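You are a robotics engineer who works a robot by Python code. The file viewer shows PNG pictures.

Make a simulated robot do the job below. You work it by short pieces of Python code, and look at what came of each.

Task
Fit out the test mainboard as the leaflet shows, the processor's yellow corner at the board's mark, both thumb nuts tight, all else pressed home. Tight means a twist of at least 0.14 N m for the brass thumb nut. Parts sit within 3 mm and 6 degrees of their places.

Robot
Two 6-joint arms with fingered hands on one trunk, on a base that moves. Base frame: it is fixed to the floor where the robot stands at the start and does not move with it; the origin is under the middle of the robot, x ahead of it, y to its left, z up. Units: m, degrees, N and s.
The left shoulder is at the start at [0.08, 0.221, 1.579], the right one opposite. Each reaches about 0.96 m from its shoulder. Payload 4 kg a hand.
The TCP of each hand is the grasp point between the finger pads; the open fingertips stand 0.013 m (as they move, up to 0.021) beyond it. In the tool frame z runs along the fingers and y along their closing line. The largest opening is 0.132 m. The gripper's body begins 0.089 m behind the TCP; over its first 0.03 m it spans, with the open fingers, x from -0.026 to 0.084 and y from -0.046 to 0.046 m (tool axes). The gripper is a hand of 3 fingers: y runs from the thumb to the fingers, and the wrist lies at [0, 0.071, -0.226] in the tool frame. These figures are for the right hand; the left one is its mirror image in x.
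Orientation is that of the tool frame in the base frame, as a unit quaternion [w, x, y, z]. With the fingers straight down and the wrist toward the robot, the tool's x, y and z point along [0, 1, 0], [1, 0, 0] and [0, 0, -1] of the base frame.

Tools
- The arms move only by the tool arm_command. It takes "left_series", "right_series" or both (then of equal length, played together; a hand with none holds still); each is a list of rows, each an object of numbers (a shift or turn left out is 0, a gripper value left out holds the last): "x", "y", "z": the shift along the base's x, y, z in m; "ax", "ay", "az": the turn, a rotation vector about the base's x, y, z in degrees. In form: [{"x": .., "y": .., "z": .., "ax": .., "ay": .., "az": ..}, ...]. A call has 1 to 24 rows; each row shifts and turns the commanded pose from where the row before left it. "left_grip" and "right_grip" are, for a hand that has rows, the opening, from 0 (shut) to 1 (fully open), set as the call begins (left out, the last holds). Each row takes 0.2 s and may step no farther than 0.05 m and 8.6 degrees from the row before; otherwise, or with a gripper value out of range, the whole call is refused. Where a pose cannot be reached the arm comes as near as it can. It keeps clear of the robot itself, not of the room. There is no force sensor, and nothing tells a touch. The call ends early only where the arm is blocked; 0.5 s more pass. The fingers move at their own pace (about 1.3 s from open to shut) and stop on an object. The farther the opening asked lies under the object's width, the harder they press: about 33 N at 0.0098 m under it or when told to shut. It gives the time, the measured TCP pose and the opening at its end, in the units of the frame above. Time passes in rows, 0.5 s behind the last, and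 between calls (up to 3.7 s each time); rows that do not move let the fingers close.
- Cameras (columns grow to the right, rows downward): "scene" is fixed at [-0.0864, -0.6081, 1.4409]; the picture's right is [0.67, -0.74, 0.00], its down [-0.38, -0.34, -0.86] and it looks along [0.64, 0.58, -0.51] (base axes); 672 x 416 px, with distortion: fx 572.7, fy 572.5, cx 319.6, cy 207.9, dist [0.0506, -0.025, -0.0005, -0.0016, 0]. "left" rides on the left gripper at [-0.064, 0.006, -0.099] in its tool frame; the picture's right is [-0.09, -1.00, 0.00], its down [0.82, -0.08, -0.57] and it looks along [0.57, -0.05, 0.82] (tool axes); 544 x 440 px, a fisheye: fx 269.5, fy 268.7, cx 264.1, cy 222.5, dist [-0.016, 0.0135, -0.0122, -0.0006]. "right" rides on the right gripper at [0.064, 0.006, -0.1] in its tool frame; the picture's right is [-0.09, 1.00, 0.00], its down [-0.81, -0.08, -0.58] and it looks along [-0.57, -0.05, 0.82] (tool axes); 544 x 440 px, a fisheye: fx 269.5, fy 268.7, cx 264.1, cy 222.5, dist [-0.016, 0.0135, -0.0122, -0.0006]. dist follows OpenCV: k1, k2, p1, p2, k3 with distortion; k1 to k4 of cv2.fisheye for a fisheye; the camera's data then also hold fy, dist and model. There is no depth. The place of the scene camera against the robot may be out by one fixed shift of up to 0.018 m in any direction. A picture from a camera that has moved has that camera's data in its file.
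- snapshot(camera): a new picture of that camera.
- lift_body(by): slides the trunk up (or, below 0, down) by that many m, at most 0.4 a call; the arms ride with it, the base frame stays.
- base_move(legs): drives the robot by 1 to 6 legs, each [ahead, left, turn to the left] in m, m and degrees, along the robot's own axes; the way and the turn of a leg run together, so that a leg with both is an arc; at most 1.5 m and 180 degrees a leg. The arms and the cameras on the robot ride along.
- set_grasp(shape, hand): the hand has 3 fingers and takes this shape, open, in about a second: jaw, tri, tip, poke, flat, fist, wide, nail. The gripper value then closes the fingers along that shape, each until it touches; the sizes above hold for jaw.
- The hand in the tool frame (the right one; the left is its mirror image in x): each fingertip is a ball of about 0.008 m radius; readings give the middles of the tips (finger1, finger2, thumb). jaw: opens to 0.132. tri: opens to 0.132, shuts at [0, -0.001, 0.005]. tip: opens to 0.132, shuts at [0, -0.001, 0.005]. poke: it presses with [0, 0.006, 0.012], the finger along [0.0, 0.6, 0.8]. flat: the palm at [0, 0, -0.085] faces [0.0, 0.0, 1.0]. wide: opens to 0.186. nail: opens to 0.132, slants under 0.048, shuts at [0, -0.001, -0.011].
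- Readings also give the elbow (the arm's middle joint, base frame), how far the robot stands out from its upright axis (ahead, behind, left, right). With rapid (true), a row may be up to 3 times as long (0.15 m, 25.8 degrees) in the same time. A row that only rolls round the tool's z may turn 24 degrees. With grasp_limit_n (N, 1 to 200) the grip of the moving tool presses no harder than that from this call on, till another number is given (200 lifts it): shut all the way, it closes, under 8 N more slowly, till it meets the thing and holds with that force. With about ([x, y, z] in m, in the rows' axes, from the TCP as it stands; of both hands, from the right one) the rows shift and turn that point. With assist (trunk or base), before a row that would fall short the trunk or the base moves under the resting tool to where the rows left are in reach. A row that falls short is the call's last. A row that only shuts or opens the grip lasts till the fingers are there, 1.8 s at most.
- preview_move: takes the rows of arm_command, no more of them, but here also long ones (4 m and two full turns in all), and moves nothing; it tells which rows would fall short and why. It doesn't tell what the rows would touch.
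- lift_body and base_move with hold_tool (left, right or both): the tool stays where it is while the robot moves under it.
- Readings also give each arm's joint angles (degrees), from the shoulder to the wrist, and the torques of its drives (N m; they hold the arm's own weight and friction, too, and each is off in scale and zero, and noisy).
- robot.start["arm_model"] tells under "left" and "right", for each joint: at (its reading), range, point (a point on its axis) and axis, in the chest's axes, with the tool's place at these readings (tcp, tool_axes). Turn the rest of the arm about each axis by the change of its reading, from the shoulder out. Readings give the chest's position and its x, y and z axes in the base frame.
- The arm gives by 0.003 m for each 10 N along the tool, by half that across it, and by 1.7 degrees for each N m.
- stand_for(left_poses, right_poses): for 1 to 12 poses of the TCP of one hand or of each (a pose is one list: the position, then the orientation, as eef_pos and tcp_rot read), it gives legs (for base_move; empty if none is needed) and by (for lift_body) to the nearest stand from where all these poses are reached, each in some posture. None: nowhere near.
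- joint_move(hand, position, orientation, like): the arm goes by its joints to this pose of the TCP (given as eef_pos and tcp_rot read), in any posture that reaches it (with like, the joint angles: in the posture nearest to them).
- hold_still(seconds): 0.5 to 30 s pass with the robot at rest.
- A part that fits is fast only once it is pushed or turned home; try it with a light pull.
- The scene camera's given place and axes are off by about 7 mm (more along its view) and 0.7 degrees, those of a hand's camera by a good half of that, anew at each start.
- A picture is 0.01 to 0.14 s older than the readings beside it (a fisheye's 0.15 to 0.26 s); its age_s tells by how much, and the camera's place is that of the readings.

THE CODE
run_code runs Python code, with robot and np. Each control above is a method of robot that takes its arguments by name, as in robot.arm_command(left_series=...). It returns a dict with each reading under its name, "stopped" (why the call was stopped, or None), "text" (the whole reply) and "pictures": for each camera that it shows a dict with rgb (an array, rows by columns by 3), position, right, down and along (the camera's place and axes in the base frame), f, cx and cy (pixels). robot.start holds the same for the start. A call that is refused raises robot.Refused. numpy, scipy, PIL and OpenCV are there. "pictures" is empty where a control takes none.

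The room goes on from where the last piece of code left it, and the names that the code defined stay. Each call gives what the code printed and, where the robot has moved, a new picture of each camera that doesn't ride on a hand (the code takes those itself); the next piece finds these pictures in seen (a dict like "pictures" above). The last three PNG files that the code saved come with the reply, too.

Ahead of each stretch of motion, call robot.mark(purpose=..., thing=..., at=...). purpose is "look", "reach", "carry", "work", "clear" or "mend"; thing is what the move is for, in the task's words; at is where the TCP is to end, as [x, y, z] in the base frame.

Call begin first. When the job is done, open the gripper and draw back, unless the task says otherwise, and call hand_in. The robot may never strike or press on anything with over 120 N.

Request:
begin()

```text
The code runs in /workdir/runs/start0.
time: 0.0
left_eef_pos: [0.7285, 0.2191, 1.0485]
left_tcp_rot: [0.174, 0.685, 0.685, 0.175]
left_width: 0.1321
left_shape: jaw
left_fingertips: [[-0.0123, 0.0747, 0.0051], [0.0118, 0.074, 0.005], [0.0002, -0.0756, 0.0043]]
left_joint angles: [0.0, 36.7, 0.0, 56.5, 0.0, -104.5, 0.0]
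left_joint torques: [0.98, 20.71, 0.43, 7.2, -0.15, -0.03, -0.17]
left_elbow: [0.3341, 0.2204, 1.2989]
right_eef_pos: [0.5185, -0.5517, 1.003]
right_tcp_rot: [-0.001, 0.707, 0.707, 0.0]
right_width: 0.132
right_shape: jaw
right_fingertips: [[0.0112, 0.0734, 0.005], [-0.0116, 0.0743, 0.0049], [0.0002, -0.0755, 0.0043]]
right_joint angles: [33.1, 39.8, 0.0, 42.5, -22.8, -115.5, -36.8]
right_joint torques: [-0.99, 13.86, -2.1, 7.57, -0.19, -0.66, 0.28]
right_elbow: [0.3033, -0.3691, 1.3139]
trunk travel left (down, up): [-0.831, 0.009]
robot x, y, heading: [-0.0009, -0.0002, 0.1]
stands out: [0.807, 0.29, 0.291, 0.606]
chest position: [0.0064, -0.0018, 1.5792]
chest axes: [[1.0, 0.0, -0.0034], [0.0, 1.0, 0.0009], [0.0034, -0.0009, 1.0]]
at 0 s; pictures: scene
```

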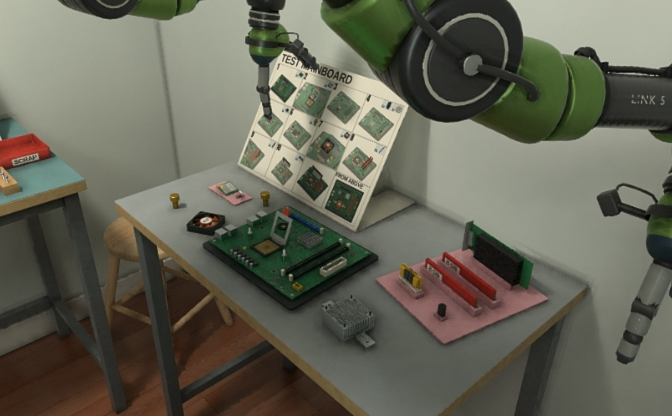

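```python
import numpy as np, cv2, json
from PIL import Image
print(robot.start.keys())
for k,v in robot.start.items():
    if k not in('pictures','text'): print(k, v)
P={}
for c in ['scene','left','right']:
    r=robot.snapshot(camera=c)
    p=r['pictures'][c]; P[c]=p
    print(c,{k:v for k,v in p.items() if k!='rgb'})
    im=Image.fromarray(p['rgb']); im.resize((im.width*2,im.height*2),Image.LANCZOS).save(f'{c}.png')
```

```text
dict_keys(['stopped', 'text', 'time', 'left_eef_pos', 'left_tcp_rot', 'left_width', 'left_shape', 'left_fingertips', 'left_joint angles', 'left_joint torques', 'left_elbow', 'right_eef_pos', 'right_tcp_rot', 'right_width', 'right_shape', 'right_fingertips', 'right_joint angles', 'right_joint torques', 'right_elbow', 'trunk travel left (down, up)', 'robot x, y, heading', 'stands out', 'chest position', 'chest axes', 'pictures', 'arm_model'])
stopped None
time 0.0
left_eef_pos [0.7285, 0.2191, 1.0485]
left_tcp_rot [0.174, 0.685, 0.685, 0.175]
left_width 0.1321
left_shape jaw
left_fingertips [[-0.0123, 0.0747, 0.0051], [0.0118, 0.074, 0.005], [0.0002, -0.0756, 0.0043]]
left_joint angles [0.0, 36.7, 0.0, 56.5, 0.0, -104.5, 0.0]
left_joint torques [0.98, 20.71, 0.43, 7.2, -0.15, -0.03, -0.17]
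left_elbow [0.3341, 0.2204, 1.2989]
right_eef_pos [0.5185, -0.5517, 1.003]
right_tcp_rot [-0.001, 0.707, 0.707, 0.0]
right_width 0.132
right_shape jaw
right_fingertips [[0.0112, 0.0734, 0.005], [-0.0116, 0.0743, 0.0049], [0.0002, -0.0755, 0.0043]]
right_joint angles [33.1, 39.8, 0.0, 42.5, -22.8, -115.5, -36.8]
right_joint torques [-0.99, 13.86, -2.1, 7.57, -0.19, -0.66, 0.28]
right_elbow [0.3033, -0.3691, 1.3139]
trunk travel left (down, up) [-0.831, 0.009]
robot x, y, heading [-0.0009, -0.0002, 0.1]
stands out [0.807, 0.29, 0.291, 0.606]
chest position [0.0064, -0.0018, 1.5792]
chest axes [[1.0, 0.0, -0.0034], [0.0, 1.0, 0.0009], [0.0034, -0.0009, 1.0]]
arm_model {'left': {'at': [0.0, 36.74, 0.0, 56.5, 0.0, -104.46, -0.01], 'range': [[-107.0, 107.0], [-66.0, 124.0], [0.0, 0.0], [2.0, 147.0], [-164.0, 164.0], [-115.0, 115.0], [-172.0, 172.0]], 'point': [[0.0743, 0.2224, 0.1038], [0.0746, 0.2223, 0.0002], [0.1422, 0.2222, -0.0897], [0.3303, 0.222, -0.2767], [0.4418, 0.222, -0.3081], [0.674, 0.222, -0.2942], [0.6606, 0.2219, -0.3629]], 'axis': [[-0.0034, 0.0009, 1.0], [-0.0001, -1.0, 0.0009], [0.0, 0.0, 0.0], [-0.0001, -1.0, 0.0009], [-0.9982, 0.0, -0.0599], [0.0, -1.0, 0.0008], [0.1913, 0.0008, 0.9815]], 'slides': [False, False, False, False, False, False, False], 'tcp': [0.7214, 0.2218, -0.5258], 'tool_axes': [[0.0001, 1.0, -0.0009], [0.8749, 0.0003, 0.4844], [0.4844, -0.0008, -0.8749]]}, 'right': {'at': [33.09, 39.78, 0.0, 42.54, -22.8, -115.46, -36.81], 'range': [[-107.0, 107.0], [-66.0, 124.0], [0.0, 0.0], [2.0, 147.0], [-164.0, 164.0], [-115.0, 115.0], [-172.0, 172.0]], 'point': [[0.0743, -0.2193, 0.1042], [0.0746, -0.2194, 0.0006], [0.1352, -0.2588, -0.0856], [0.301, -0.3666, -0.2624], [0.3878, -0.423, -0.3143], [0.581, -0.5489, -0.3445], [0.5363, -0.5489, -0.3984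]], 'axis': [[0.0034, -0.0009, -1.0], [-0.5459, -0.8378, -0.0011], [0.0, 0.0, 0.0], [-0.5459, -0.8378, -0.0011], [0.8308, -0.5412, -0.1302], [-0.4612, -0.8003, 0.3832], [-0.6384, -0.0006, -0.7697]], 'slides': [False, False, False, False, False, False, False], 'tcp': [0.5116, -0.5491, -0.5705], 'tool_axes': [[0.0001, 1.0, -0.0008], [1.0, -0.0001, 0.0057], [0.0057, -0.0008, -1.0]]}}
scene {'position': array([-0.0864, -0.6081,  1.4409]), 'right': array([ 0.6696, -0.7428,  0.    ]), 'down': array([-0.3766, -0.3395, -0.8619]), 'along': array([ 0.6402,  0.5771, -0.5071]), 'f': 572.7, 'cx': 319.6, 'cy': 207.9, 'fy': 572.5, 'dist': array([ 0.0506, -0.025 , -0.0005, -0.0016,  0.    ]), 'model': 'radial', 'age_s': 0.077}
left {'position': array([0.6862, 0.1563, 1.139 ]), 'right': array([-0.8751, -0.0918, -0.4752]), 'down': array([-0.3404,  0.8145,  0.4696]), 'along': array([ 0.344 ,  0.5727, -0.7441]), 'f': 269.5, 'cx': 264.1, 'cy': 222.5, 'fy': 268.7, 'dist': array([-0.016 ,  0.0135, -0.0122, -0.0006]), 'model': 'fisheye', 'age_s': 0.225}
right {'position': array([ 0.525 , -0.4873,  1.104 ]), 'right': array([ 0.9955, -0.0948, -0.0011]), 'down': array([-0.077 , -0.8151,  0.5742]), 'along': array([-0.0553, -0.5715, -0.8188]), 'f': 269.5, 'cx': 264.1, 'cy': 222.5, 'fy': 268.7, 'dist': array([-0.016 ,  0.0135, -0.0122, -0.0006]), 'model': 'fisheye', 'age_s': 0.197}
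at 0 s; pictures: scene.png, left.png, right.png
```

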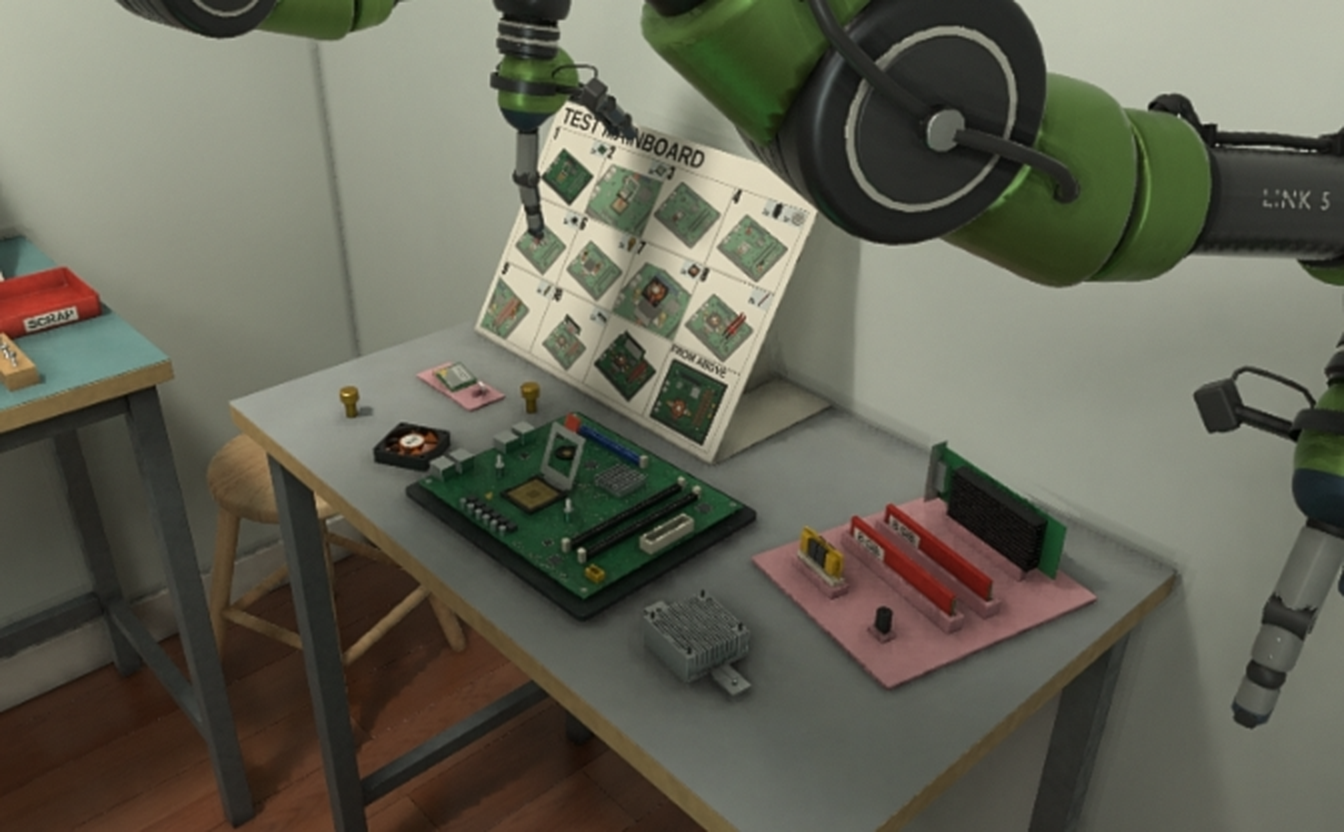

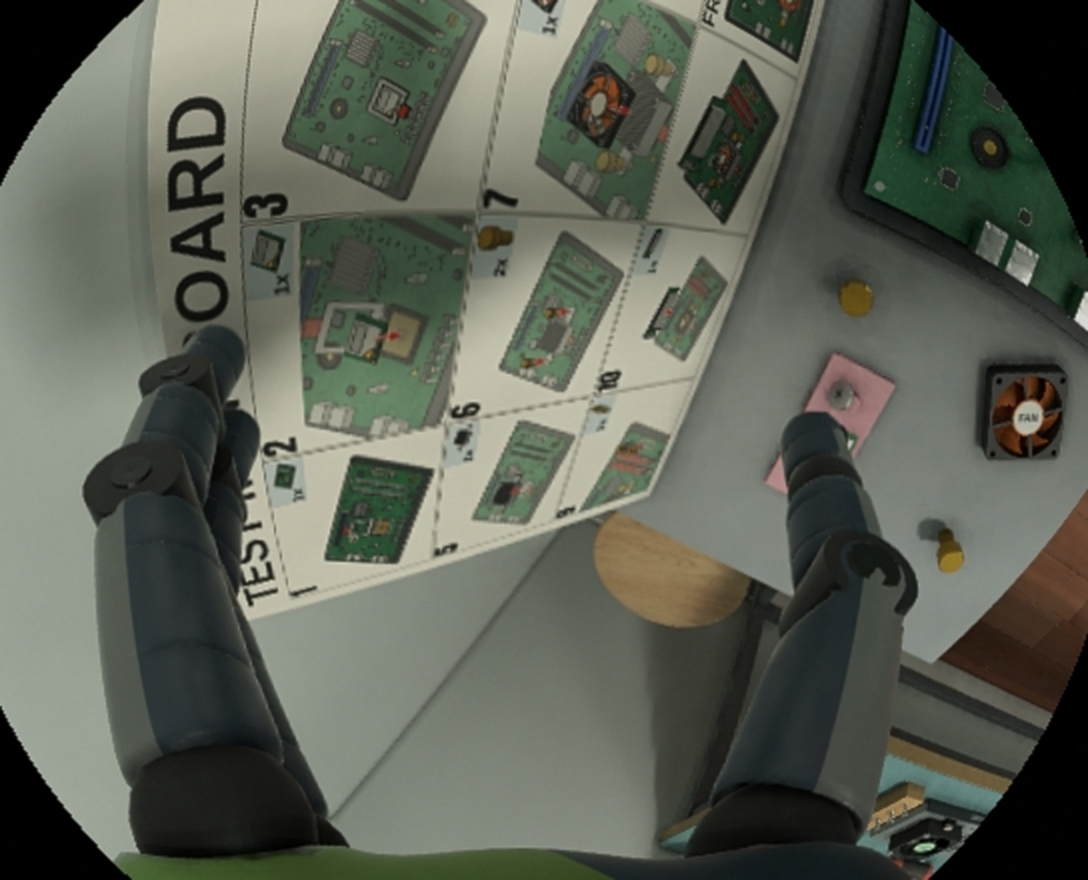

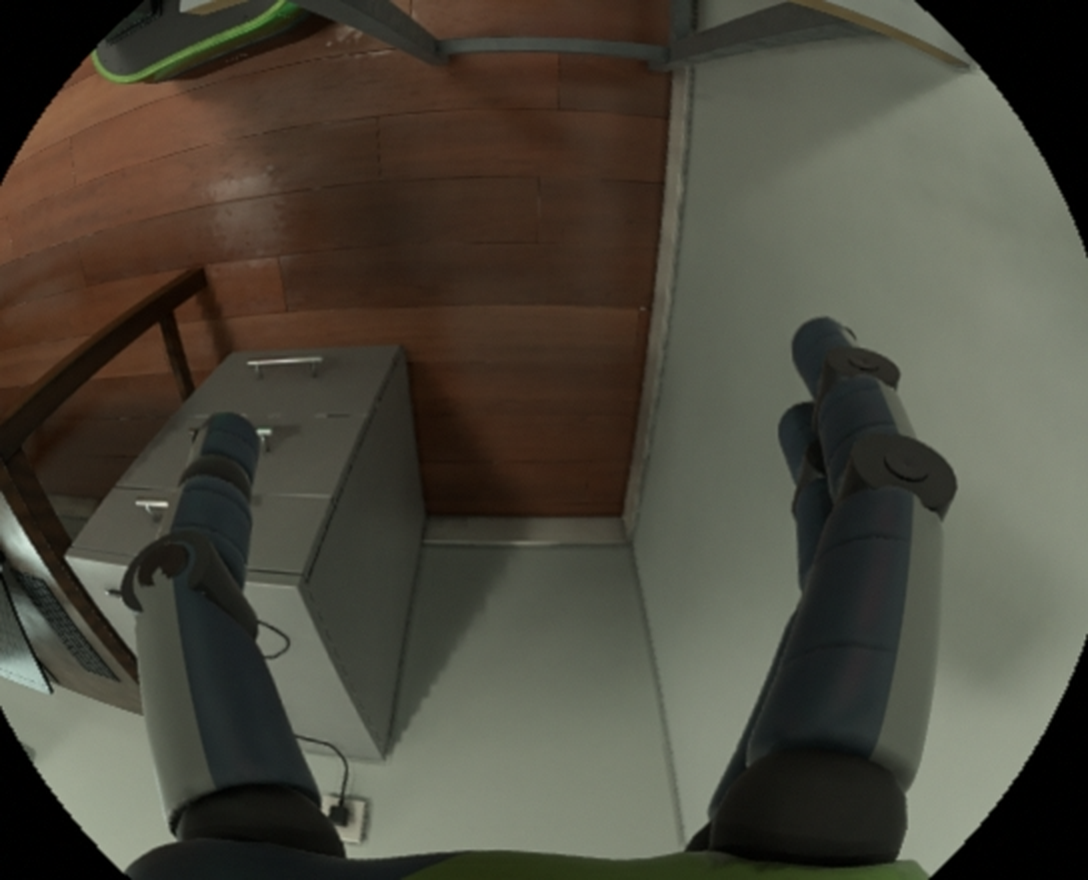

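```python
from scipy.spatial.transform import Rotation as Rot
import pickle
def Rq(q): return Rot.from_quat([q[1],q[2],q[3],q[0]]).as_matrix()
def qR(R):
    x=Rot.from_matrix(R).as_quat(); return [x[3],x[0],x[1],x[2]]
def camR(p): return np.array([p['right'],p['down'],p['along']]).T
def Kof(p): return np.array([[p['f'],0,p['cx']],[0,p['fy'],p['cy']],[0,0,1.]])
def ray(p,uv):
    uv=np.array(uv,float).reshape(-1,1,2)
    if p['model']=='fisheye':
        x=(uv[:,0,0]-p['cx'])/p['f']; y=(uv[:,0,1]-p['cy'])/p['fy']
        td=np.hypot(x,y); t=td.copy(); k=p['dist']
        for i in range(20):
            t=td/(1+k[0]*t**2+k[1]*t**4+k[2]*t**6+k[3]*t**8)
        s=np.sin(t)/np.maximum(td,1e-9)
        d=np.c_[x*s,y*s,np.cos(t)]
    else:
        n=cv2.undistortPoints(uv,Kof(p),np.array(p['dist'])).reshape(-1,2)
        d=np.c_[n,np.ones(len(n))]
    d=d@camR(p).T
    return d/np.linalg.norm(d,axis=1,keepdims=True)
def proj(p,X):
    X=np.array(X,float).reshape(-1,3); c=(X-p['position'])@camR(p); k=p['dist']
    if p['model']=='fisheye':
        r=np.hypot(c[:,0],c[:,1]); t=np.arctan2(r,c[:,2])
        td=t*(1+k[0]*t**2+k[1]*t**4+k[2]*t**6+k[3]*t**8)
        s=td/np.maximum(r,1e-12)
        return np.c_[p['cx']+p['f']*c[:,0]*s,p['cy']+p['fy']*c[:,1]*s]
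    x=c[:,0]/c[:,2]; y=c[:,1]/c[:,2]; r2=x*x+y*y
    f=1+k[0]*r2+k[1]*r2**2+k[4]*r2**3
    xd=x*f+2*k[2]*x*y+k[3]*(r2+2*x*x); yd=y*f+k[2]*(r2+2*y*y)+2*k[3]*x*y
    return np.c_[p['cx']+p['f']*xd,p['cy']+p['fy']*yd]
def onz(p,uv,z):
    d=ray(p,uv); t=(z-p['position'][2])/d[:,2]; return p['position']+d*t[:,None]
def tri(obs):
    A=np.zeros((3,3));b=np.zeros(3);L=[]
    for p,uv in obs:
        d=ray(p,uv)[0];M=np.eye(3)-np.outer(d,d);A+=M;b+=M@p['position'];L.append((M,p['position']))
    X=np.linalg.solve(A,b)
    return X,[round(float(np.linalg.norm(M@(X-o))*1000),1) for M,o in L]
def crop(p,box,s,name,grid=10,gain=1.0):
    x0,y0,x1,y1=box
    im=p['rgb'][y0:y1,x0:x1]
    im=cv2.resize(im,None,fx=s,fy=s,interpolation=cv2.INTER_CUBIC)
    if gain!=1: im=(255*(im/255.)**(1/gain)).clip(0,255).astype(np.uint8)
    im=np.ascontiguousarray(im)
    if grid:
        for x in range((x0//grid+1)*grid,x1,grid):
            X=int((x-x0+.5)*s); cv2.line(im,(X,0),(X,7),(255,255,0),1)
            if x%(2*grid)==0: cv2.putText(im,str(x),(X-12,20),0,.4,(255,255,0),1)
        for y in range((y0//grid+1)*grid,y1,grid):
            Y=int((y-y0+.5)*s); cv2.line(im,(0,Y),(7,Y),(255,255,0),1)
            if y%(2*grid)==0: cv2.putText(im,str(y),(9,Y+4),0,.4,(255,255,0),1)
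    Image.fromarray(im).save(name)
def pinhole(p,target,fov,size,name,up=(0,0,1),gain=1.0):
    a=np.array(target,float)-p['position'];a/=np.linalg.norm(a)
    r=np.cross(a,up);r/=np.linalg.norm(r);d=np.cross(a,r)
    f=size/2/np.tan(np.radians(fov/2))
    u,v=np.meshgrid(np.arange(size)-size/2,np.arange(size)-size/2)
    X=p['position']+a+u.reshape(-1,1)/f*r+v.reshape(-1,1)/f*d
    m=proj(p,X).reshape(size,size,2).astype(np.float32)
    im=cv2.remap(p['rgb'],m[...,0],m[...,1],cv2.INTER_CUBIC)
    if gain!=1: im=(255*(im/255.)**(1/gain)).clip(0,255).astype(np.uint8)
    Image.fromarray(im).save(name); return im
S0=P['scene'];L0=P['left']
crop(S0,(230,40,420,240),6,'a.png',gain=1.2)
crop(S0,(160,170,390,320),6,'b.png',gain=1.3)
crop(S0,(310,210,560,360),6,'c.png',gain=1.3)
```

```text
at 0 s; pictures: a.png, b.png, c.png
```

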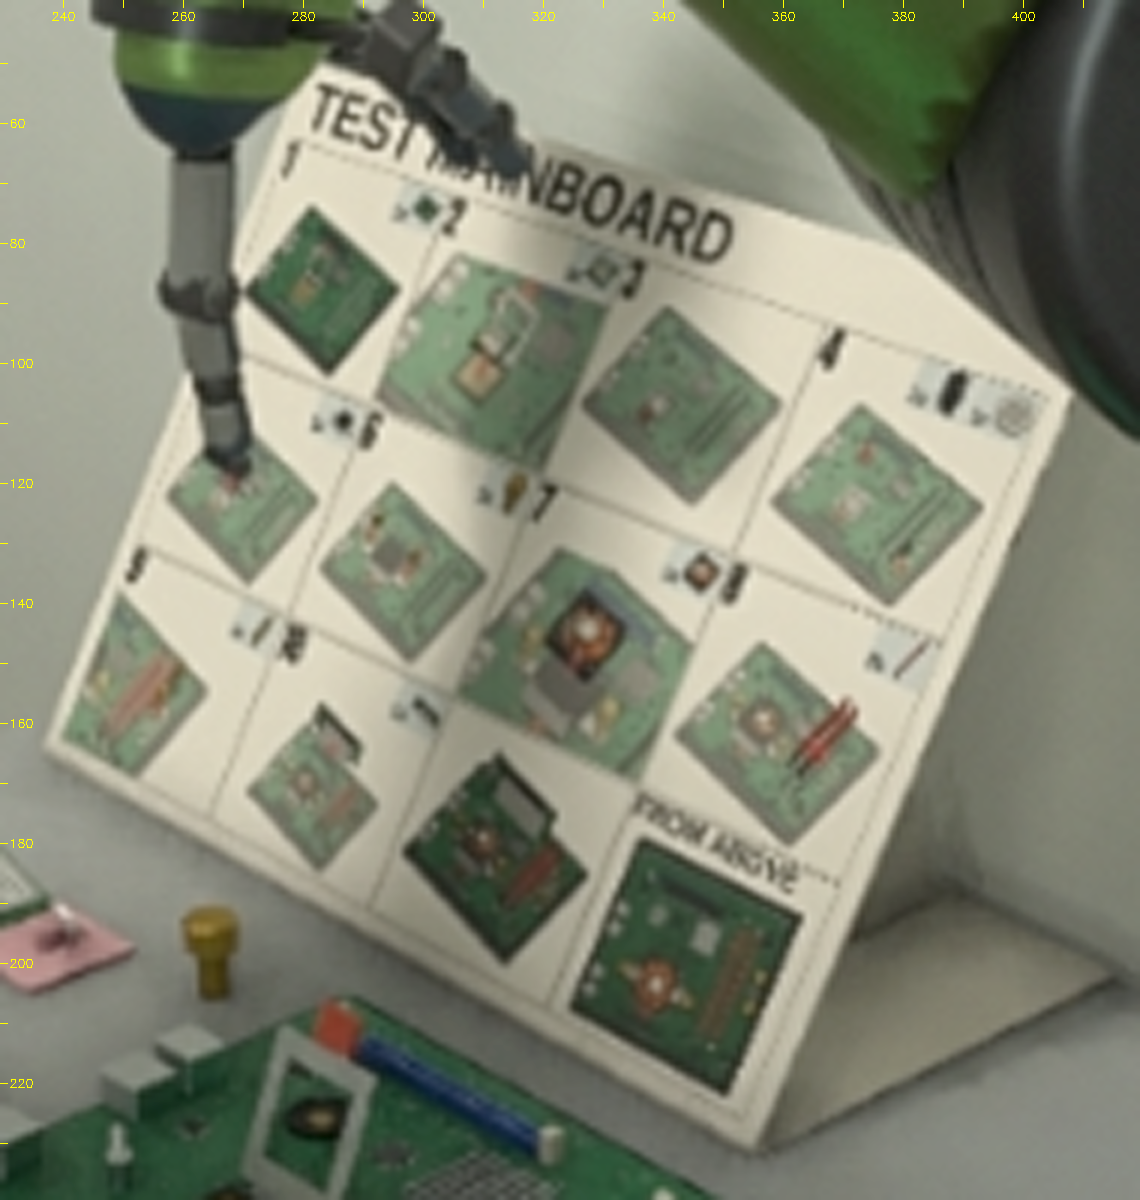

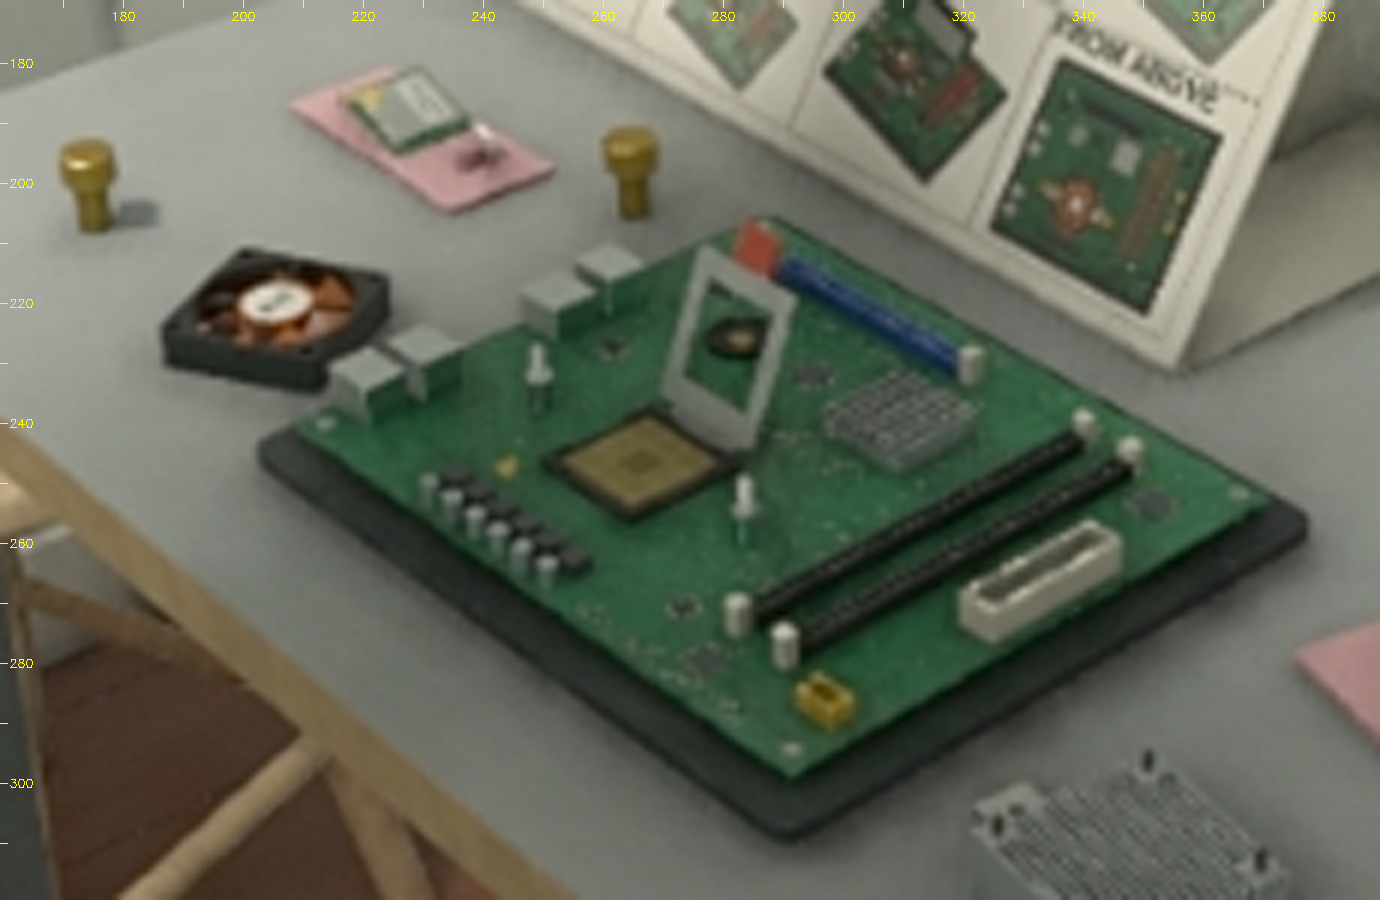

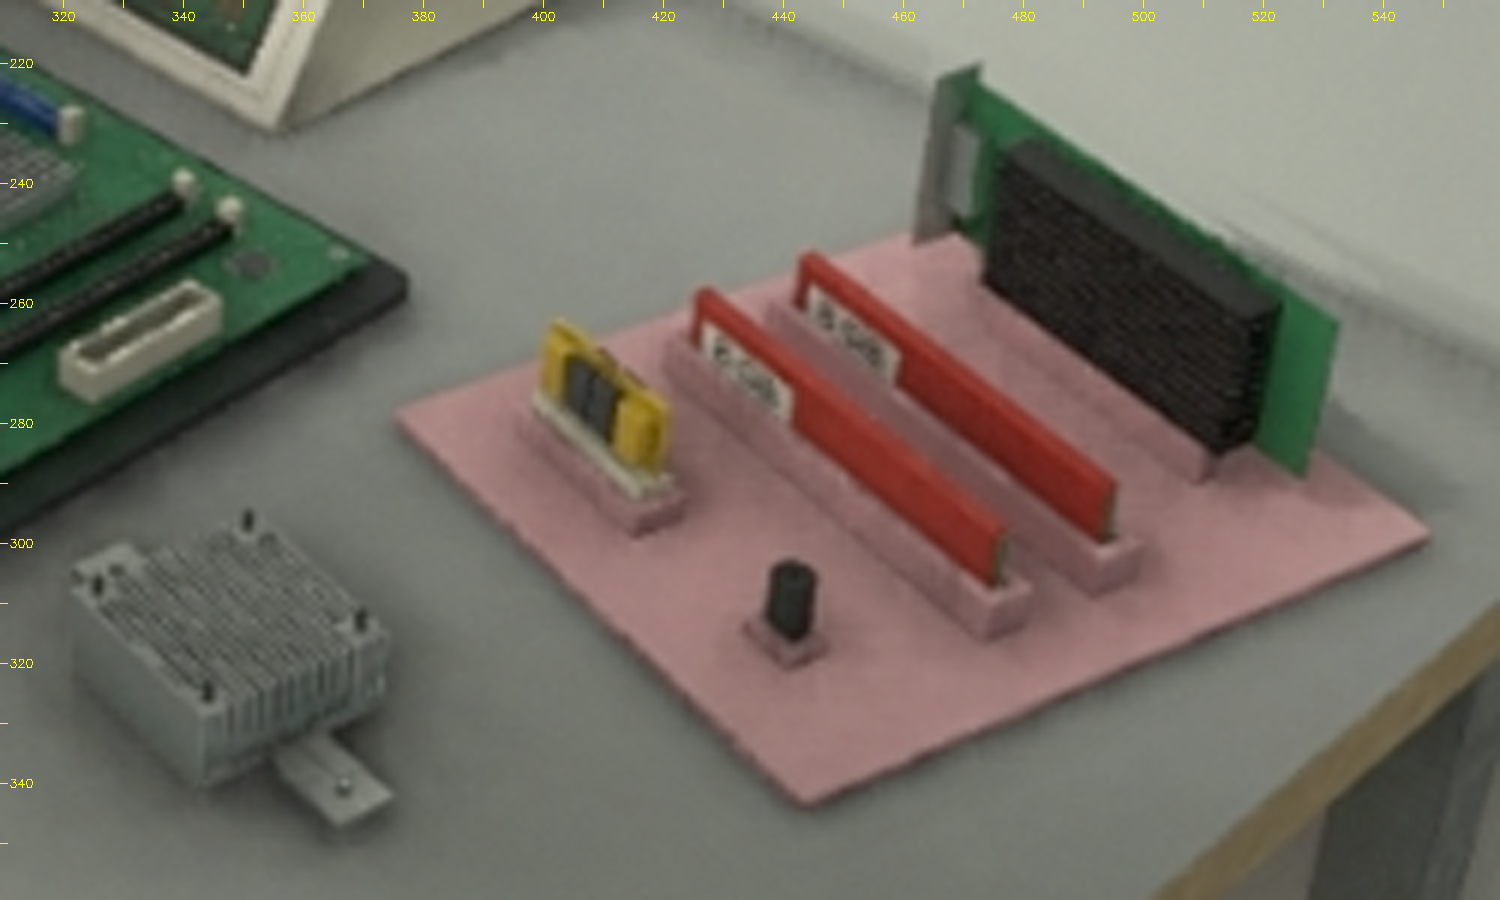

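```python
# average several frames for less grain
def snap(c,n=4):
    ps=[robot.snapshot(camera=c)['pictures'][c] for i in range(n)]
    p=dict(ps[-1]); p['rgb']=np.mean([q['rgb'].astype(float) for q in ps],0).round().astype(np.uint8)
    p['diff']=float(np.abs(ps[0]['rgb'].astype(float)-ps[-1]['rgb']).mean())
    return p
S0=snap('scene',8);L0=snap('left',8);print(S0['diff'],L0['diff'])
print('nut A',tri([(S0,(264.5,193)),(L0,(428,149.5))]))
print('nut B',tri([(S0,(174,195)),(L0,(475,279))]))
print('fan',tri([(S0,(205,219.5)),(L0,(514,208.5))]))
im=np.rot90(L0['rgb'],-1)
Image.fromarray(cv2.resize(np.ascontiguousarray(im[100:400,110:440]),None,fx=4,fy=4,interpolation=cv2.INTER_CUBIC)).save('a.png')
crop(L0,(370,0,544,340),4,'b.png',gain=1.3)
```

```text
0.8005511198870574 0.8602495543672014
nut A (array([0.64377021, 0.21424185, 0.83603047]), [1.9, 1.9])
nut B (array([0.507506  , 0.34949244, 0.83625517]), [0.2, 0.2])
fan (array([0.5029437 , 0.24122462, 0.82134944]), [0.5, 0.5])
at 0 s; pictures: a.png, b.png
```

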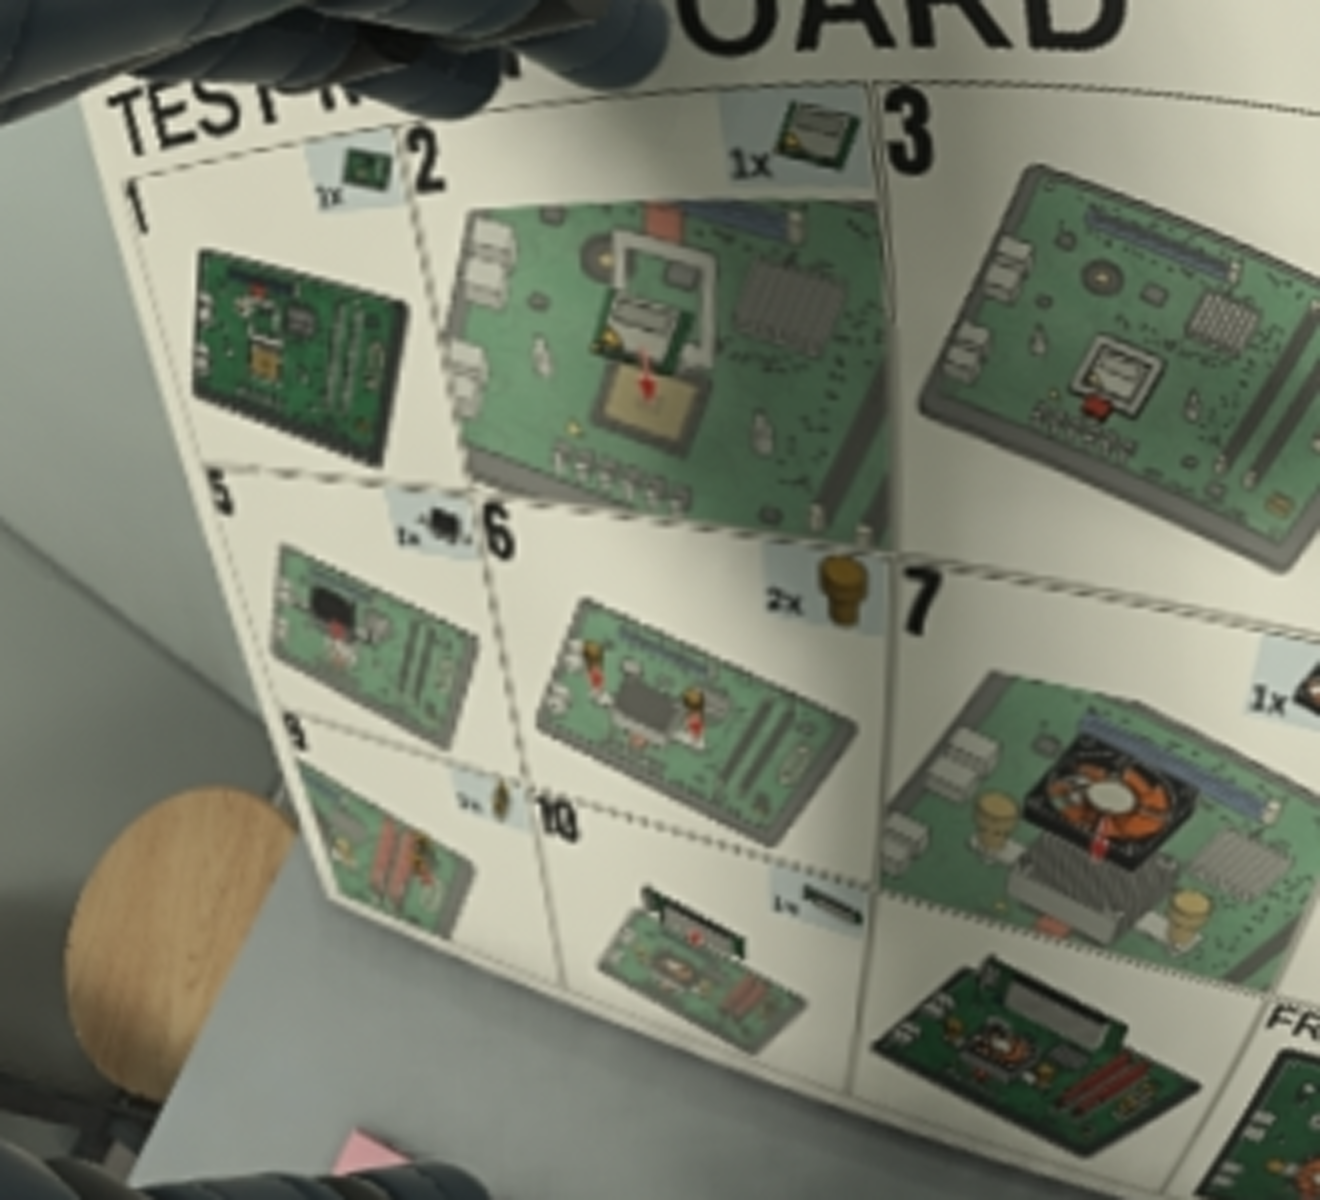

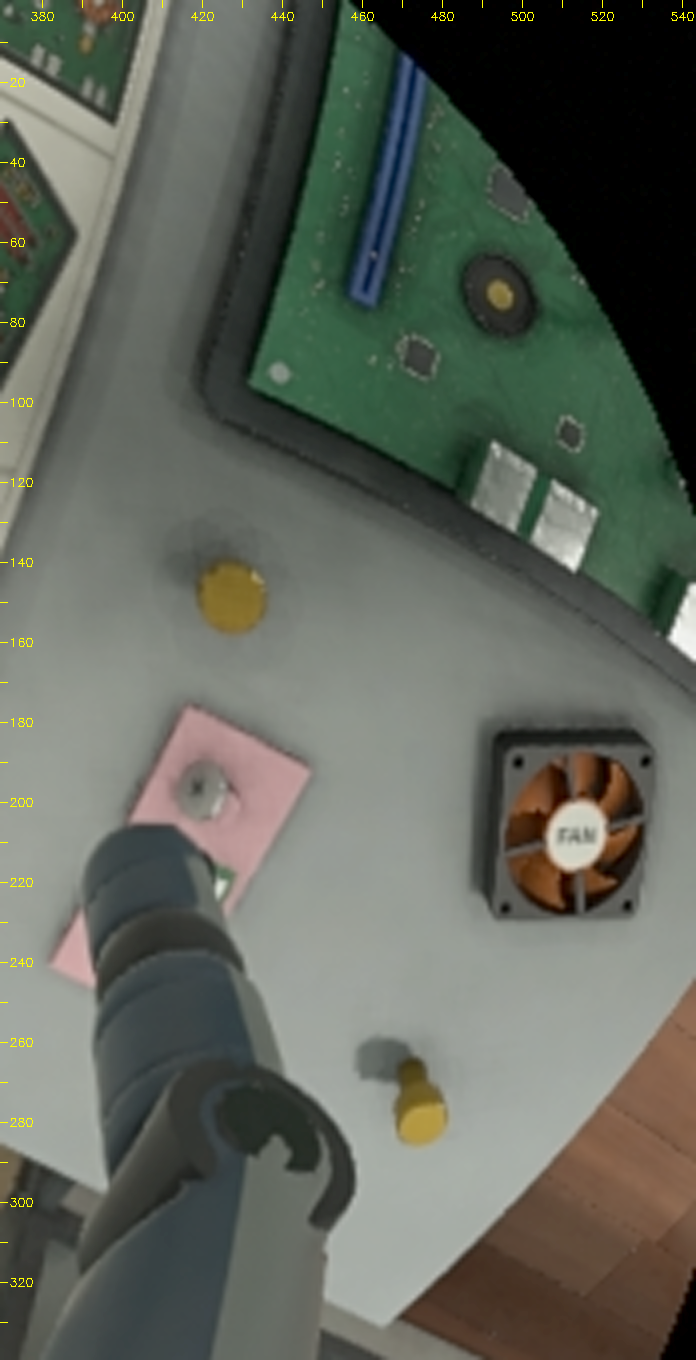

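```python
print('table corner',tri([(S0,(115.5,201.5)),(L0,(466,330.5))]))
print('mat corner',tri([(S0,(252,197.5)),(L0,(417,175.5))]),tri([(S0,(235,204.5)),(L0,(447,192))]))
print('coin holder',tri([(S0,(283,226)),(L0,(494.3,73))]))
def ortho(p,xr,yr,z,res,name=None,gain=1.2,grid=0.02):
    # picture: up = +x, left = +y
    xs=np.arange(xr[1],xr[0],-res); ys=np.arange(yr[1],yr[0],-res)
    Y,X=np.meshgrid(ys,xs)
    m=proj(p,np.c_[X.ravel(),Y.ravel(),np.full(X.size,z)]).reshape(*X.shape,2).astype(np.float32)
    im=cv2.remap(p['rgb'],m[...,0],m[...,1],cv2.INTER_CUBIC)
    im=np.ascontiguousarray((255*(im/255.)**(1/gain)).clip(0,255).astype(np.uint8))
    if grid:
        for x in np.arange(np.ceil(xr[0]/grid)*grid,xr[1],grid):
            r=int(round((xr[1]-x)/res)); cv2.line(im,(0,r),(10,r),(255,255,0),1); cv2.putText(im,'%.3f'%x,(12,r+4),0,.38,(255,255,0),1)
        for y in np.arange(np.ceil(yr[0]/grid)*grid,yr[1],grid):
            c=int(round((yr[1]-y)/res)); cv2.line(im,(c,0),(c,10),(255,255,0),1); cv2.putText(im,'%.3f'%y,(c-18,22),0,.38,(255,255,0),1)
    if name: Image.fromarray(im).save(name)
    return im
ortho(S0,(0.3,0.9),(-0.5,0.45),0.812,0.0007,'a.png',grid=0.05)
AM=robot.start['arm_model']
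def fk(hand,q,chest=None):
    m=AM[hand]; R=np.eye(3); t=np.zeros(3); pts=[]
    for i in range(7):
        a=np.array(m['axis'][i]); pnt=np.array(m['point'][i]); pts.append(R@pnt+t)
        if np.linalg.norm(a)<.5: continue
        Ri=Rot.from_rotvec(a/np.linalg.norm(a)*np.radians(q[i]-m['at'][i])).as_matrix()
        t=R@(pnt-Ri@pnt)+t; R=R@Ri
    pos=R@np.array(m['tcp'])+t; Rt=R@np.array(m['tool_axes']).T
    if chest is None: chest=(np.array(robot.start['chest position']),np.array(robot.start['chest axes']).T)
    return chest[0]+chest[1]@pos, chest[1]@Rt, [chest[0]+chest[1]@x for x in pts]
for h in ['left','right']:
    pp,RR,pts=fk(h,robot.start[h+'_joint angles']); print(pp,qR(RR)); print(np.round(pts,3))
```

```text
table corner (array([0.43480873, 0.47229514, 0.80509636]), [1.3, 1.3])
mat corner (array([0.64266237, 0.2553949 , 0.8097935 ]), [1.8, 1.8]) (array([0.5978178 , 0.26122673, 0.8089048 ]), [1.9, 1.9])
coin holder (array([0.58837899, 0.10207209, 0.82408695]), [1.9, 1.9])
[0.72548153 0.22048911 1.05066432] [np.float64(0.17520769760345586), np.float64(0.6850344619846436), np.float64(0.6850649141396793), np.float64(0.17526012669372298)]
[[0.081 0.221 1.683]
 [0.081 0.22  1.579]
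 [0.148 0.22  1.489]
 [0.336 0.22  1.301]
 [0.447 0.22  1.27 ]
 [0.679 0.22  1.282]
 [0.665 0.22  1.214]]
[ 0.51586347 -0.55037839  1.00650368] [np.float64(0.0003357332621422357), np.float64(0.7073463322553379), np.float64(0.706866733924352), np.float64(0.000688476010458636)]
[[ 0.081 -0.221  1.683]
 [ 0.081 -0.221  1.579]
 [ 0.141 -0.261  1.493]
 [ 0.307 -0.368  1.316]
 [ 0.393 -0.425  1.263]
 [ 0.586 -0.551  1.232]
 [ 0.541 -0.55   1.178]]
at 0 s; pictures: a.png
```

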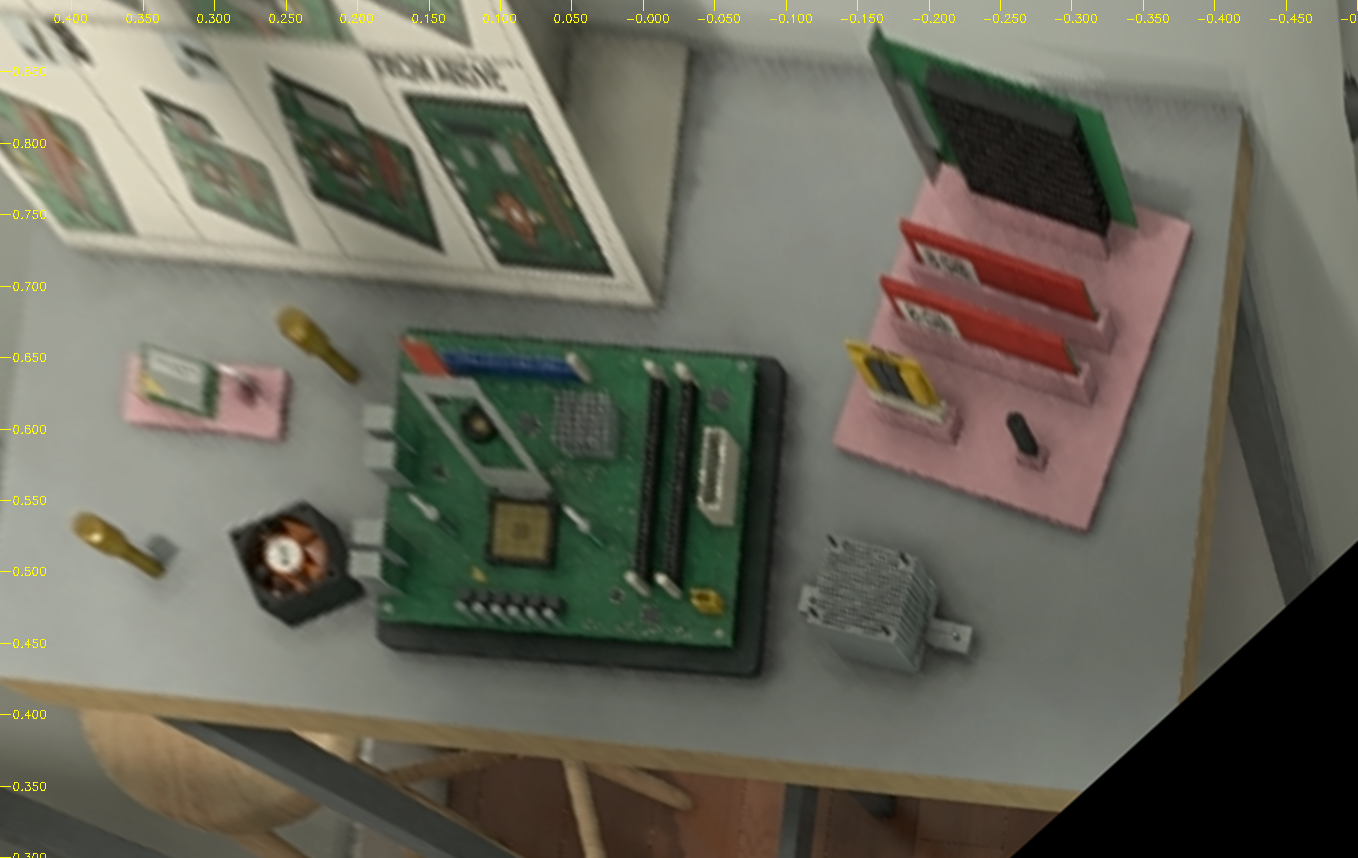

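```python
from scipy.optimize import least_squares
def Rdown(yaw,tilt=0,roll=0):
    # tool y heading = yaw; tilt about tool x (positive: z leans toward +y tool, as left start pose); roll about tool y
    c,s=np.cos(np.radians(yaw)),np.sin(np.radians(yaw))
    R=np.array([[-s,c,0],[c,s,0],[0,0,-1.]]).T
    return R@Rot.from_euler('x',-tilt,degrees=True).as_matrix()@Rot.from_euler('y',roll,degrees=True).as_matrix()
print(qR(Rdown(0,28.6)))
IDX=[0,1,3,4,5,6]
def rodr(a,th):
    K=np.array([[0,-a[2],a[1]],[a[2],0,-a[0]],[-a[1],a[0],0]]);return np.eye(3)+np.sin(th)*K+(1-np.cos(th))*K@K
AX={h:[np.array(a)/max(np.linalg.norm(a),1e-9) for a in AM[h]['axis']] for h in AM}
def fkj(hand,q):
    m=AM[hand]; R=np.eye(3); t=np.zeros(3); pts=[];axs=[]
    for i in IDX:
        pnt=np.array(m['point'][i]); pts.append(R@pnt+t); axs.append(R@AX[hand][i])
        Ri=rodr(AX[hand][i],np.radians(q[i]-m['at'][i])); t=R@(pnt-Ri@pnt)+t; R=R@Ri
    pos=R@np.array(m['tcp'])+t; Rt=R@np.array(m['tool_axes']).T
    axs=np.array(axs);pts=np.array(pts)
    J=np.r_[np.cross(axs,pos-pts).T,axs.T]
    return pos,Rt,J,pts
CH0=np.array(robot.start['chest position'])
def ik(hand,pos,R,q0,chest=CH0):
    q=np.array(q0,float); tgt=np.array(pos)-chest+np.array([-0.0015,0,0.003])
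    for it in range(60):
        p_,R_,J,_=fkj(hand,q)
        e=np.r_[tgt-p_,0.2*Rot.from_matrix(R@R_.T).as_rotvec()]
        if np.linalg.norm(e)<1e-4: break
        J=J.copy();J[3:]*=0.2
        dq=J.T@np.linalg.solve(J@J.T+1e-5*np.eye(6),e)
        dq*=min(1,0.3/np.abs(dq).max()); q[IDX]+=np.degrees(dq)
    rg=np.array(AM[hand]['range'])
    mg=min(np.minimum(q-rg[:,0],rg[:,1]-q)[IDX])
    return q,(mg if np.linalg.norm(e)<1e-3 else -999)
def yawscan(hand,pos,chest=CH0,tilt=0,step=15,pr=False):
    out={}
    for sg in (1,-1):
        q=[0 if hand=='left' else 0,36,0,56,0,-104,0]
        q,_=ik(hand,pos,Rdown(0,30),q,chest)
        for y in range(0,sg*226,sg*step):
            q2,m=ik(hand,pos,Rdown(y,tilt),q,chest)
            if m>-900:q=q2
            out[y]=(m,q2.round())
    if pr:
        for y in sorted(out): print(y,round(out[y][0]),out[y][1])
    return ' '.join('%d:%s'%(y,'X' if out[y][0]<-900 else round(out[y][0])) for y in sorted(out))
print(yawscan('left',[0.53,0.085,0.83],pr=True))
for dz in (0,-0.08):
  ch=CH0+[0,0,dz]
  for h,nm,pos in [('left','cpu',[.62,.31,.82]),('left','sock',[.53,.085,.83]),('left','nutA',[.64,.21,.83]),('right','sock',[.53,.085,.83]),('right','hs',[.47,-.17,.83]),('right','ram',[.66,-.26,.83]),('right','card',[.75,-.27,.86]),('right','slot',[.64,.09,.86]),('right','ramslot',[.56,-.02,.84])]:
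    print(dz,h,nm,yawscan(h,pos,ch,step=30))
```

```text
[np.float64(0.17465467684263386), np.float64(0.6851975947542397), np.float64(0.6851975947542397), np.float64(0.17465467684263386)]
-225 -62 [ -12.   10.    0.   59.   34.  -39. -234.]
-210 -36 [ -15.    8.    0.   61.   19.  -32. -208.]
-195 -4 [ -17.    8.    0.   62.   -3.  -30. -176.]
-180 27 [ -20.    8.    0.   61.  -23.  -33. -145.]
-165 51 [ -22.   10.    0.   59.  -36.  -41. -121.]
-150 53 [ -24.   12.    0.   55.  -42.  -50. -103.]
-135 49 [-25.  16.   0.  51. -44. -60. -89.]
-120 42 [-26.  20.   0.  44. -44. -68. -76.]
-105 34 [-25.  25.   0.  36. -41. -75. -64.]
-90 22 [-25.  32.   0.  24. -37. -78. -50.]
-75 -999 [-24.  46.   0.  -4. -31. -72. -33.]
-60 -999 [-22.  42.   0.   5. -23. -82. -27.]
-45 -999 [-20.  46.   0.  -2. -15. -82. -17.]
-30 -999 [-19.  47.   0.  -3.  -7. -83.  -8.]
-15 -999 [ -17.   32.    0.   28.    1. -100.    1.]
0 -999 [-15.  32.   0.  28.   9. -99.  13.]
15 -999 [-13.  32.   0.  27.  17. -95.  24.]
30 -999 [-11.  32.   0.  26.  24. -90.  34.]
45 -999 [-10.  37.   0.  14.  32. -79.  41.]
60 26 [ -9.  30.   0.  28.  38. -78.  54.]
75 37 [ -8.  24.   0.  39.  42. -73.  67.]
90 44 [ -8.  19.   0.  46.  44. -66.  79.]
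105 50 [ -9.  15.   0.  52.  44. -57.  92.]
120 54 [-10.  12.   0.  56.  41. -48. 107.]
135 46 [-12.  10.   0.  59.  34. -39. 126.]
150 20 [-15.   8.   0.  61.  19. -32. 152.]
165 -12 [-17.   8.   0.  62.  -3. -30. 184.]
180 -43 [-20.   8.   0.  61. -23. -33. 215.]
195 -67 [-22.  10.   0.  59. -36. -41. 239.]
210 -85 [-24.  12.   0.  55. -42. -50. 257.]
225 -99 [-25.  16.   0.  51. -44. -60. 271.]
-225:-62 -210:-36 -195:-4 -180:27 -165:51 -150:53 -135:49 -120:42 -105:34 -90:22 -75:X -60:X -45:X -30:X -15:X 0:X 15:X 30:X 45:X 60:26 75:37 90:44 105:50 120:54 135:46 150:20 165:-12 180:-43 195:-67 210:-85 225:-99
0 left cpu -210:X -180:-37 -150:25 -120:X -90:X -60:X -30:X 0:X 30:X 60:X 90:X 120:X 150:X 180:-8 210:-4
0 left sock -210:-36 -180:27 -150:53 -120:42 -90:22 -60:X -30:X 0:X 30:X 60:26 90:44 120:54 150:20 180:-43 210:-85
0 left nutA -210:3 -180:-7 -150:7 -120:X -90:X -60:X -30:X 0:X 30:X 60:X 90:X 120:X 150:17 180:-11 210:-86
0 right sock -210:X -180:-80 -150:-20 -120:32 -90:X -60:X -30:X 0:X 30:X 60:X 90:X 120:X 150:X 180:-80 210:-20
0 right hs -210:-73 -180:-25 -150:36 -120:57 -90:38 -60:24 -30:15 0:11 30:13 60:19 90:30 120:47 150:57 180:9 210:-52
0 right ram -210:X -180:X -150:X -120:X -90:X -60:X -30:X 0:X 30:X 60:X 90:X 120:X 150:X 180:X 210:X
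0 right card -210:X -180:X -150:X -120:X -90:X -60:X -30:X 0:X 30:X 60:X 90:X 120:X 150:X 180:X 210:X
0 right slot -210:X -180:X -150:X -120:X -90:X -60:X -30:X 0:X 30:X 60:X 90:X 120:X 150:X 180:X 210:X
0 right ramslot -210:-93 -180:-55 -150:8 -120:44 -90:29 -60:X -30:X 0:X 30:X 60:X 90:X 120:X 150:38 180:39 210:-24
-0.08 left cpu -210:-69 -180:-25 -150:27 -120:51 -90:37 -60:X -30:X 0:X 30:X 60:X 90:17 120:43 150:53 180:9 210:-43
-0.08 left sock -210:-29 -180:19 -150:52 -120:34 -90:18 -60:7 -30:2 0:3 30:8 60:20 90:36 120:53 150:13 180:-35 210:-73
-0.08 left nutA -210:-54 -180:-6 -150:41 -120:46 -90:25 -60:X -30:X 0:X 30:X 60:X 90:27 120:46 150:39 180:-10 210:-57
-0.08 right sock -210:-93 -180:-61 -150:-16 -120:33 -90:52 -60:37 -30:X 0:X 30:X 60:X 90:X 120:33 150:47 180:45 210:0
-0.08 right hs -210:-63 -180:-21 -150:28 -120:46 -90:27 -60:11 -30:-1 0:-6 30:-5 60:4 90:18 120:36 150:47 180:5 210:-44
-0.08 right ram -210:-52 -180:-1 -150:47 -120:33 -90:X -60:X -30:X 0:X 30:X 60:X 90:X 120:38 150:36 180:-15 210:-63
-0.08 right card -210:X -180:X -150:X -120:X -90:X -60:X -30:X 0:X 30:X 60:X 90:X 120:X 150:X 180:X 210:X
-0.08 right slot -210:X -180:-87 -150:-17 -120:-10 -90:X -60:X -30:X 0:X 30:X 60:X 90:X 120:X 150:X 180:-59 210:-6
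-0.08 right ramslot -210:-79 -180:-44 -150:4 -120:46 -90:42 -60:26 -30:17 0:X 30:X 60:17 90:20 120:33 150:50 180:28 210:-20
at 0 s; pictures: none, as the robot has not moved
```

```python
for X in [(0.05,0,.8),(0.1,0,.8),(0.15,0,.8),(0.2,0,.8),(0.1,0.1,.8),(0.15,0.1,.8),(0.29,0,0.0),(0.29,0,0.25),(0.2,0.2,0.25),(0.15,0,1.3)]: print(X,proj(S0,X).round())
R0=P['right']
print(onz(R0,[(50,30),(60,40),(100,30),(148,5)],0.1),onz(R0,[(50,30),(60,40),(100,30),(148,5)],0.25))
T=[('left','cpu',[.62,.31,.82],[-100]),('left','sock',[.525,.085,.83],[-95]),('left','cell',[.59,.1,.83],[-95]),('left','nutA',[.64,.21,.83],[-95]),('left','nutB',[.51,.35,.83],[-95]),
('left','stud1',[.53,.135,.85],[-140,-90,0,90]),('left','stud2',[.52,.03,.85],[-140,-90,0,90]),('left','fan',[.5,.24,.82],[-60]),('left','fanput',[.525,.085,.86],[-95]),
('right','jump',[.575,-.27,.83],[70]),('right','jumpput',[.478,-.045,.84],[85]),('right','hs',[.47,-.17,.83],[-15]),('right','hsput',[.525,.085,.84],[-5]),
('right','ram',[.66,-.26,.83],[-20]),('right','ramslot',[.56,-.02,.84],[85,-95]),('right','card',[.75,-.27,.87],[160]),('right','slot',[.64,.09,.87],[175])]
def marg(h,pos,yaw,ch,tilt=0):
    q=[0,36,0,56,0,-104,0]; q,_=ik(h,pos,Rdown(0,30),q,ch)
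    for y in np.linspace(0,yaw,int(abs(yaw)//45)+2):
        q2,m=ik(h,pos,Rdown(y,tilt),q,ch)
        if m>-900:q=q2
    return m,q2
for dx,dy,dz in [(0.06,0,-0.08),(0.1,0,-0.04),(0.1,0,-0.08),(0.14,0,-0.02),(0.14,0,-0.06),(0.18,0,-0.02)]:
    ch=CH0+[dx,dy,dz]
    print(dx,dy,dz,' '.join(nm+':'+'/'.join(str(int(marg(h,pos,y,ch)[0])).replace('-999','X') for y in ys) for h,nm,pos,ys in T))
```

```text
(0.05, 0, 0.8) [[ 44. 432.]]
(0.1, 0, 0.8) [[ 81. 409.]]
(0.15, 0, 0.8) [[114. 388.]]
(0.2, 0, 0.8) [[145. 368.]]
(0.1, 0.1, 0.8) [[ 46. 372.]]
(0.15, 0.1, 0.8) [[ 79. 354.]]
(0.29, 0, 0.0) [[231. 602.]]
(0.29, 0, 0.25) [[222. 537.]]
(0.2, 0.2, 0.25) [[130. 507.]]
(0.15, 0, 1.3) [[22. 31.]]
[[-0.36623882 -0.08805333  0.1       ]
 [-0.31042234 -0.16846693  0.1       ]
 [-0.09103299 -0.21545617  0.1       ]
 [ 0.12940019 -0.18592606  0.1       ]] [[-0.23308561 -0.14770174  0.25      ]
 [-0.18560824 -0.21610135  0.25      ]
 [ 0.00100381 -0.25607029  0.25      ]
 [ 0.18850375 -0.23095205  0.25      ]]
0.06 0 -0.08 cpu:40 sock:15 cell:20 nutA:30 nutB:37 stud1:43/12/-9/27 stud2:35/7/-5/37 fan:8 fanput:10 jump:17 jumpput:3 hs:-7 hsput:8 ram:X ramslot:10/43 card:17 slot:45
0.1 0 -0.04 cpu:45 sock:18 cell:23 nutA:33 nutB:43 stud1:47/16/-4/32 stud2:37/10/0/43 fan:13 fanput:13 jump:21 jumpput:7 hs:0 hsput:13 ram:X ramslot:13/48 card:18 slot:51
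0.1 0 -0.08 cpu:39 sock:12 cell:17 nutA:27 nutB:38 stud1:42/10/-11/27 stud2:32/4/-6/38 fan:7 fanput:8 jump:15 jumpput:1 hs:-7 hsput:5 ram:5 ramslot:6/43 card:15 slot:46
0.14 0 -0.02 cpu:46 sock:18 cell:23 nutA:34 nutB:47 stud1:48/17/-1/35 stud2:37/10/2/47 fan:15 fanput:14 jump:23 jumpput:8 hs:2 hsput:15 ram:15 ramslot:13/52 card:18 slot:55
0.14 0 -0.06 cpu:41 sock:12 cell:17 nutA:28 nutB:42 stud1:43/11/-8/30 stud2:32/4/-4/42 fan:9 fanput:8 jump:17 jumpput:1 hs:-4 hsput:7 ram:3 ramslot:6/46 card:15 slot:-47
0.18 0 -0.02 cpu:46 sock:16 cell:21 nutA:32 nutB:49 stud1:46/15/-2/36 stud2:34/7/2/49 fan:15 fanput:11 jump:22 jumpput:5 hs:3 hsput:14 ram:7 ramslot:10/53 card:16 slot:-45
at 0 s; pictures: none, as the robot has not moved
```

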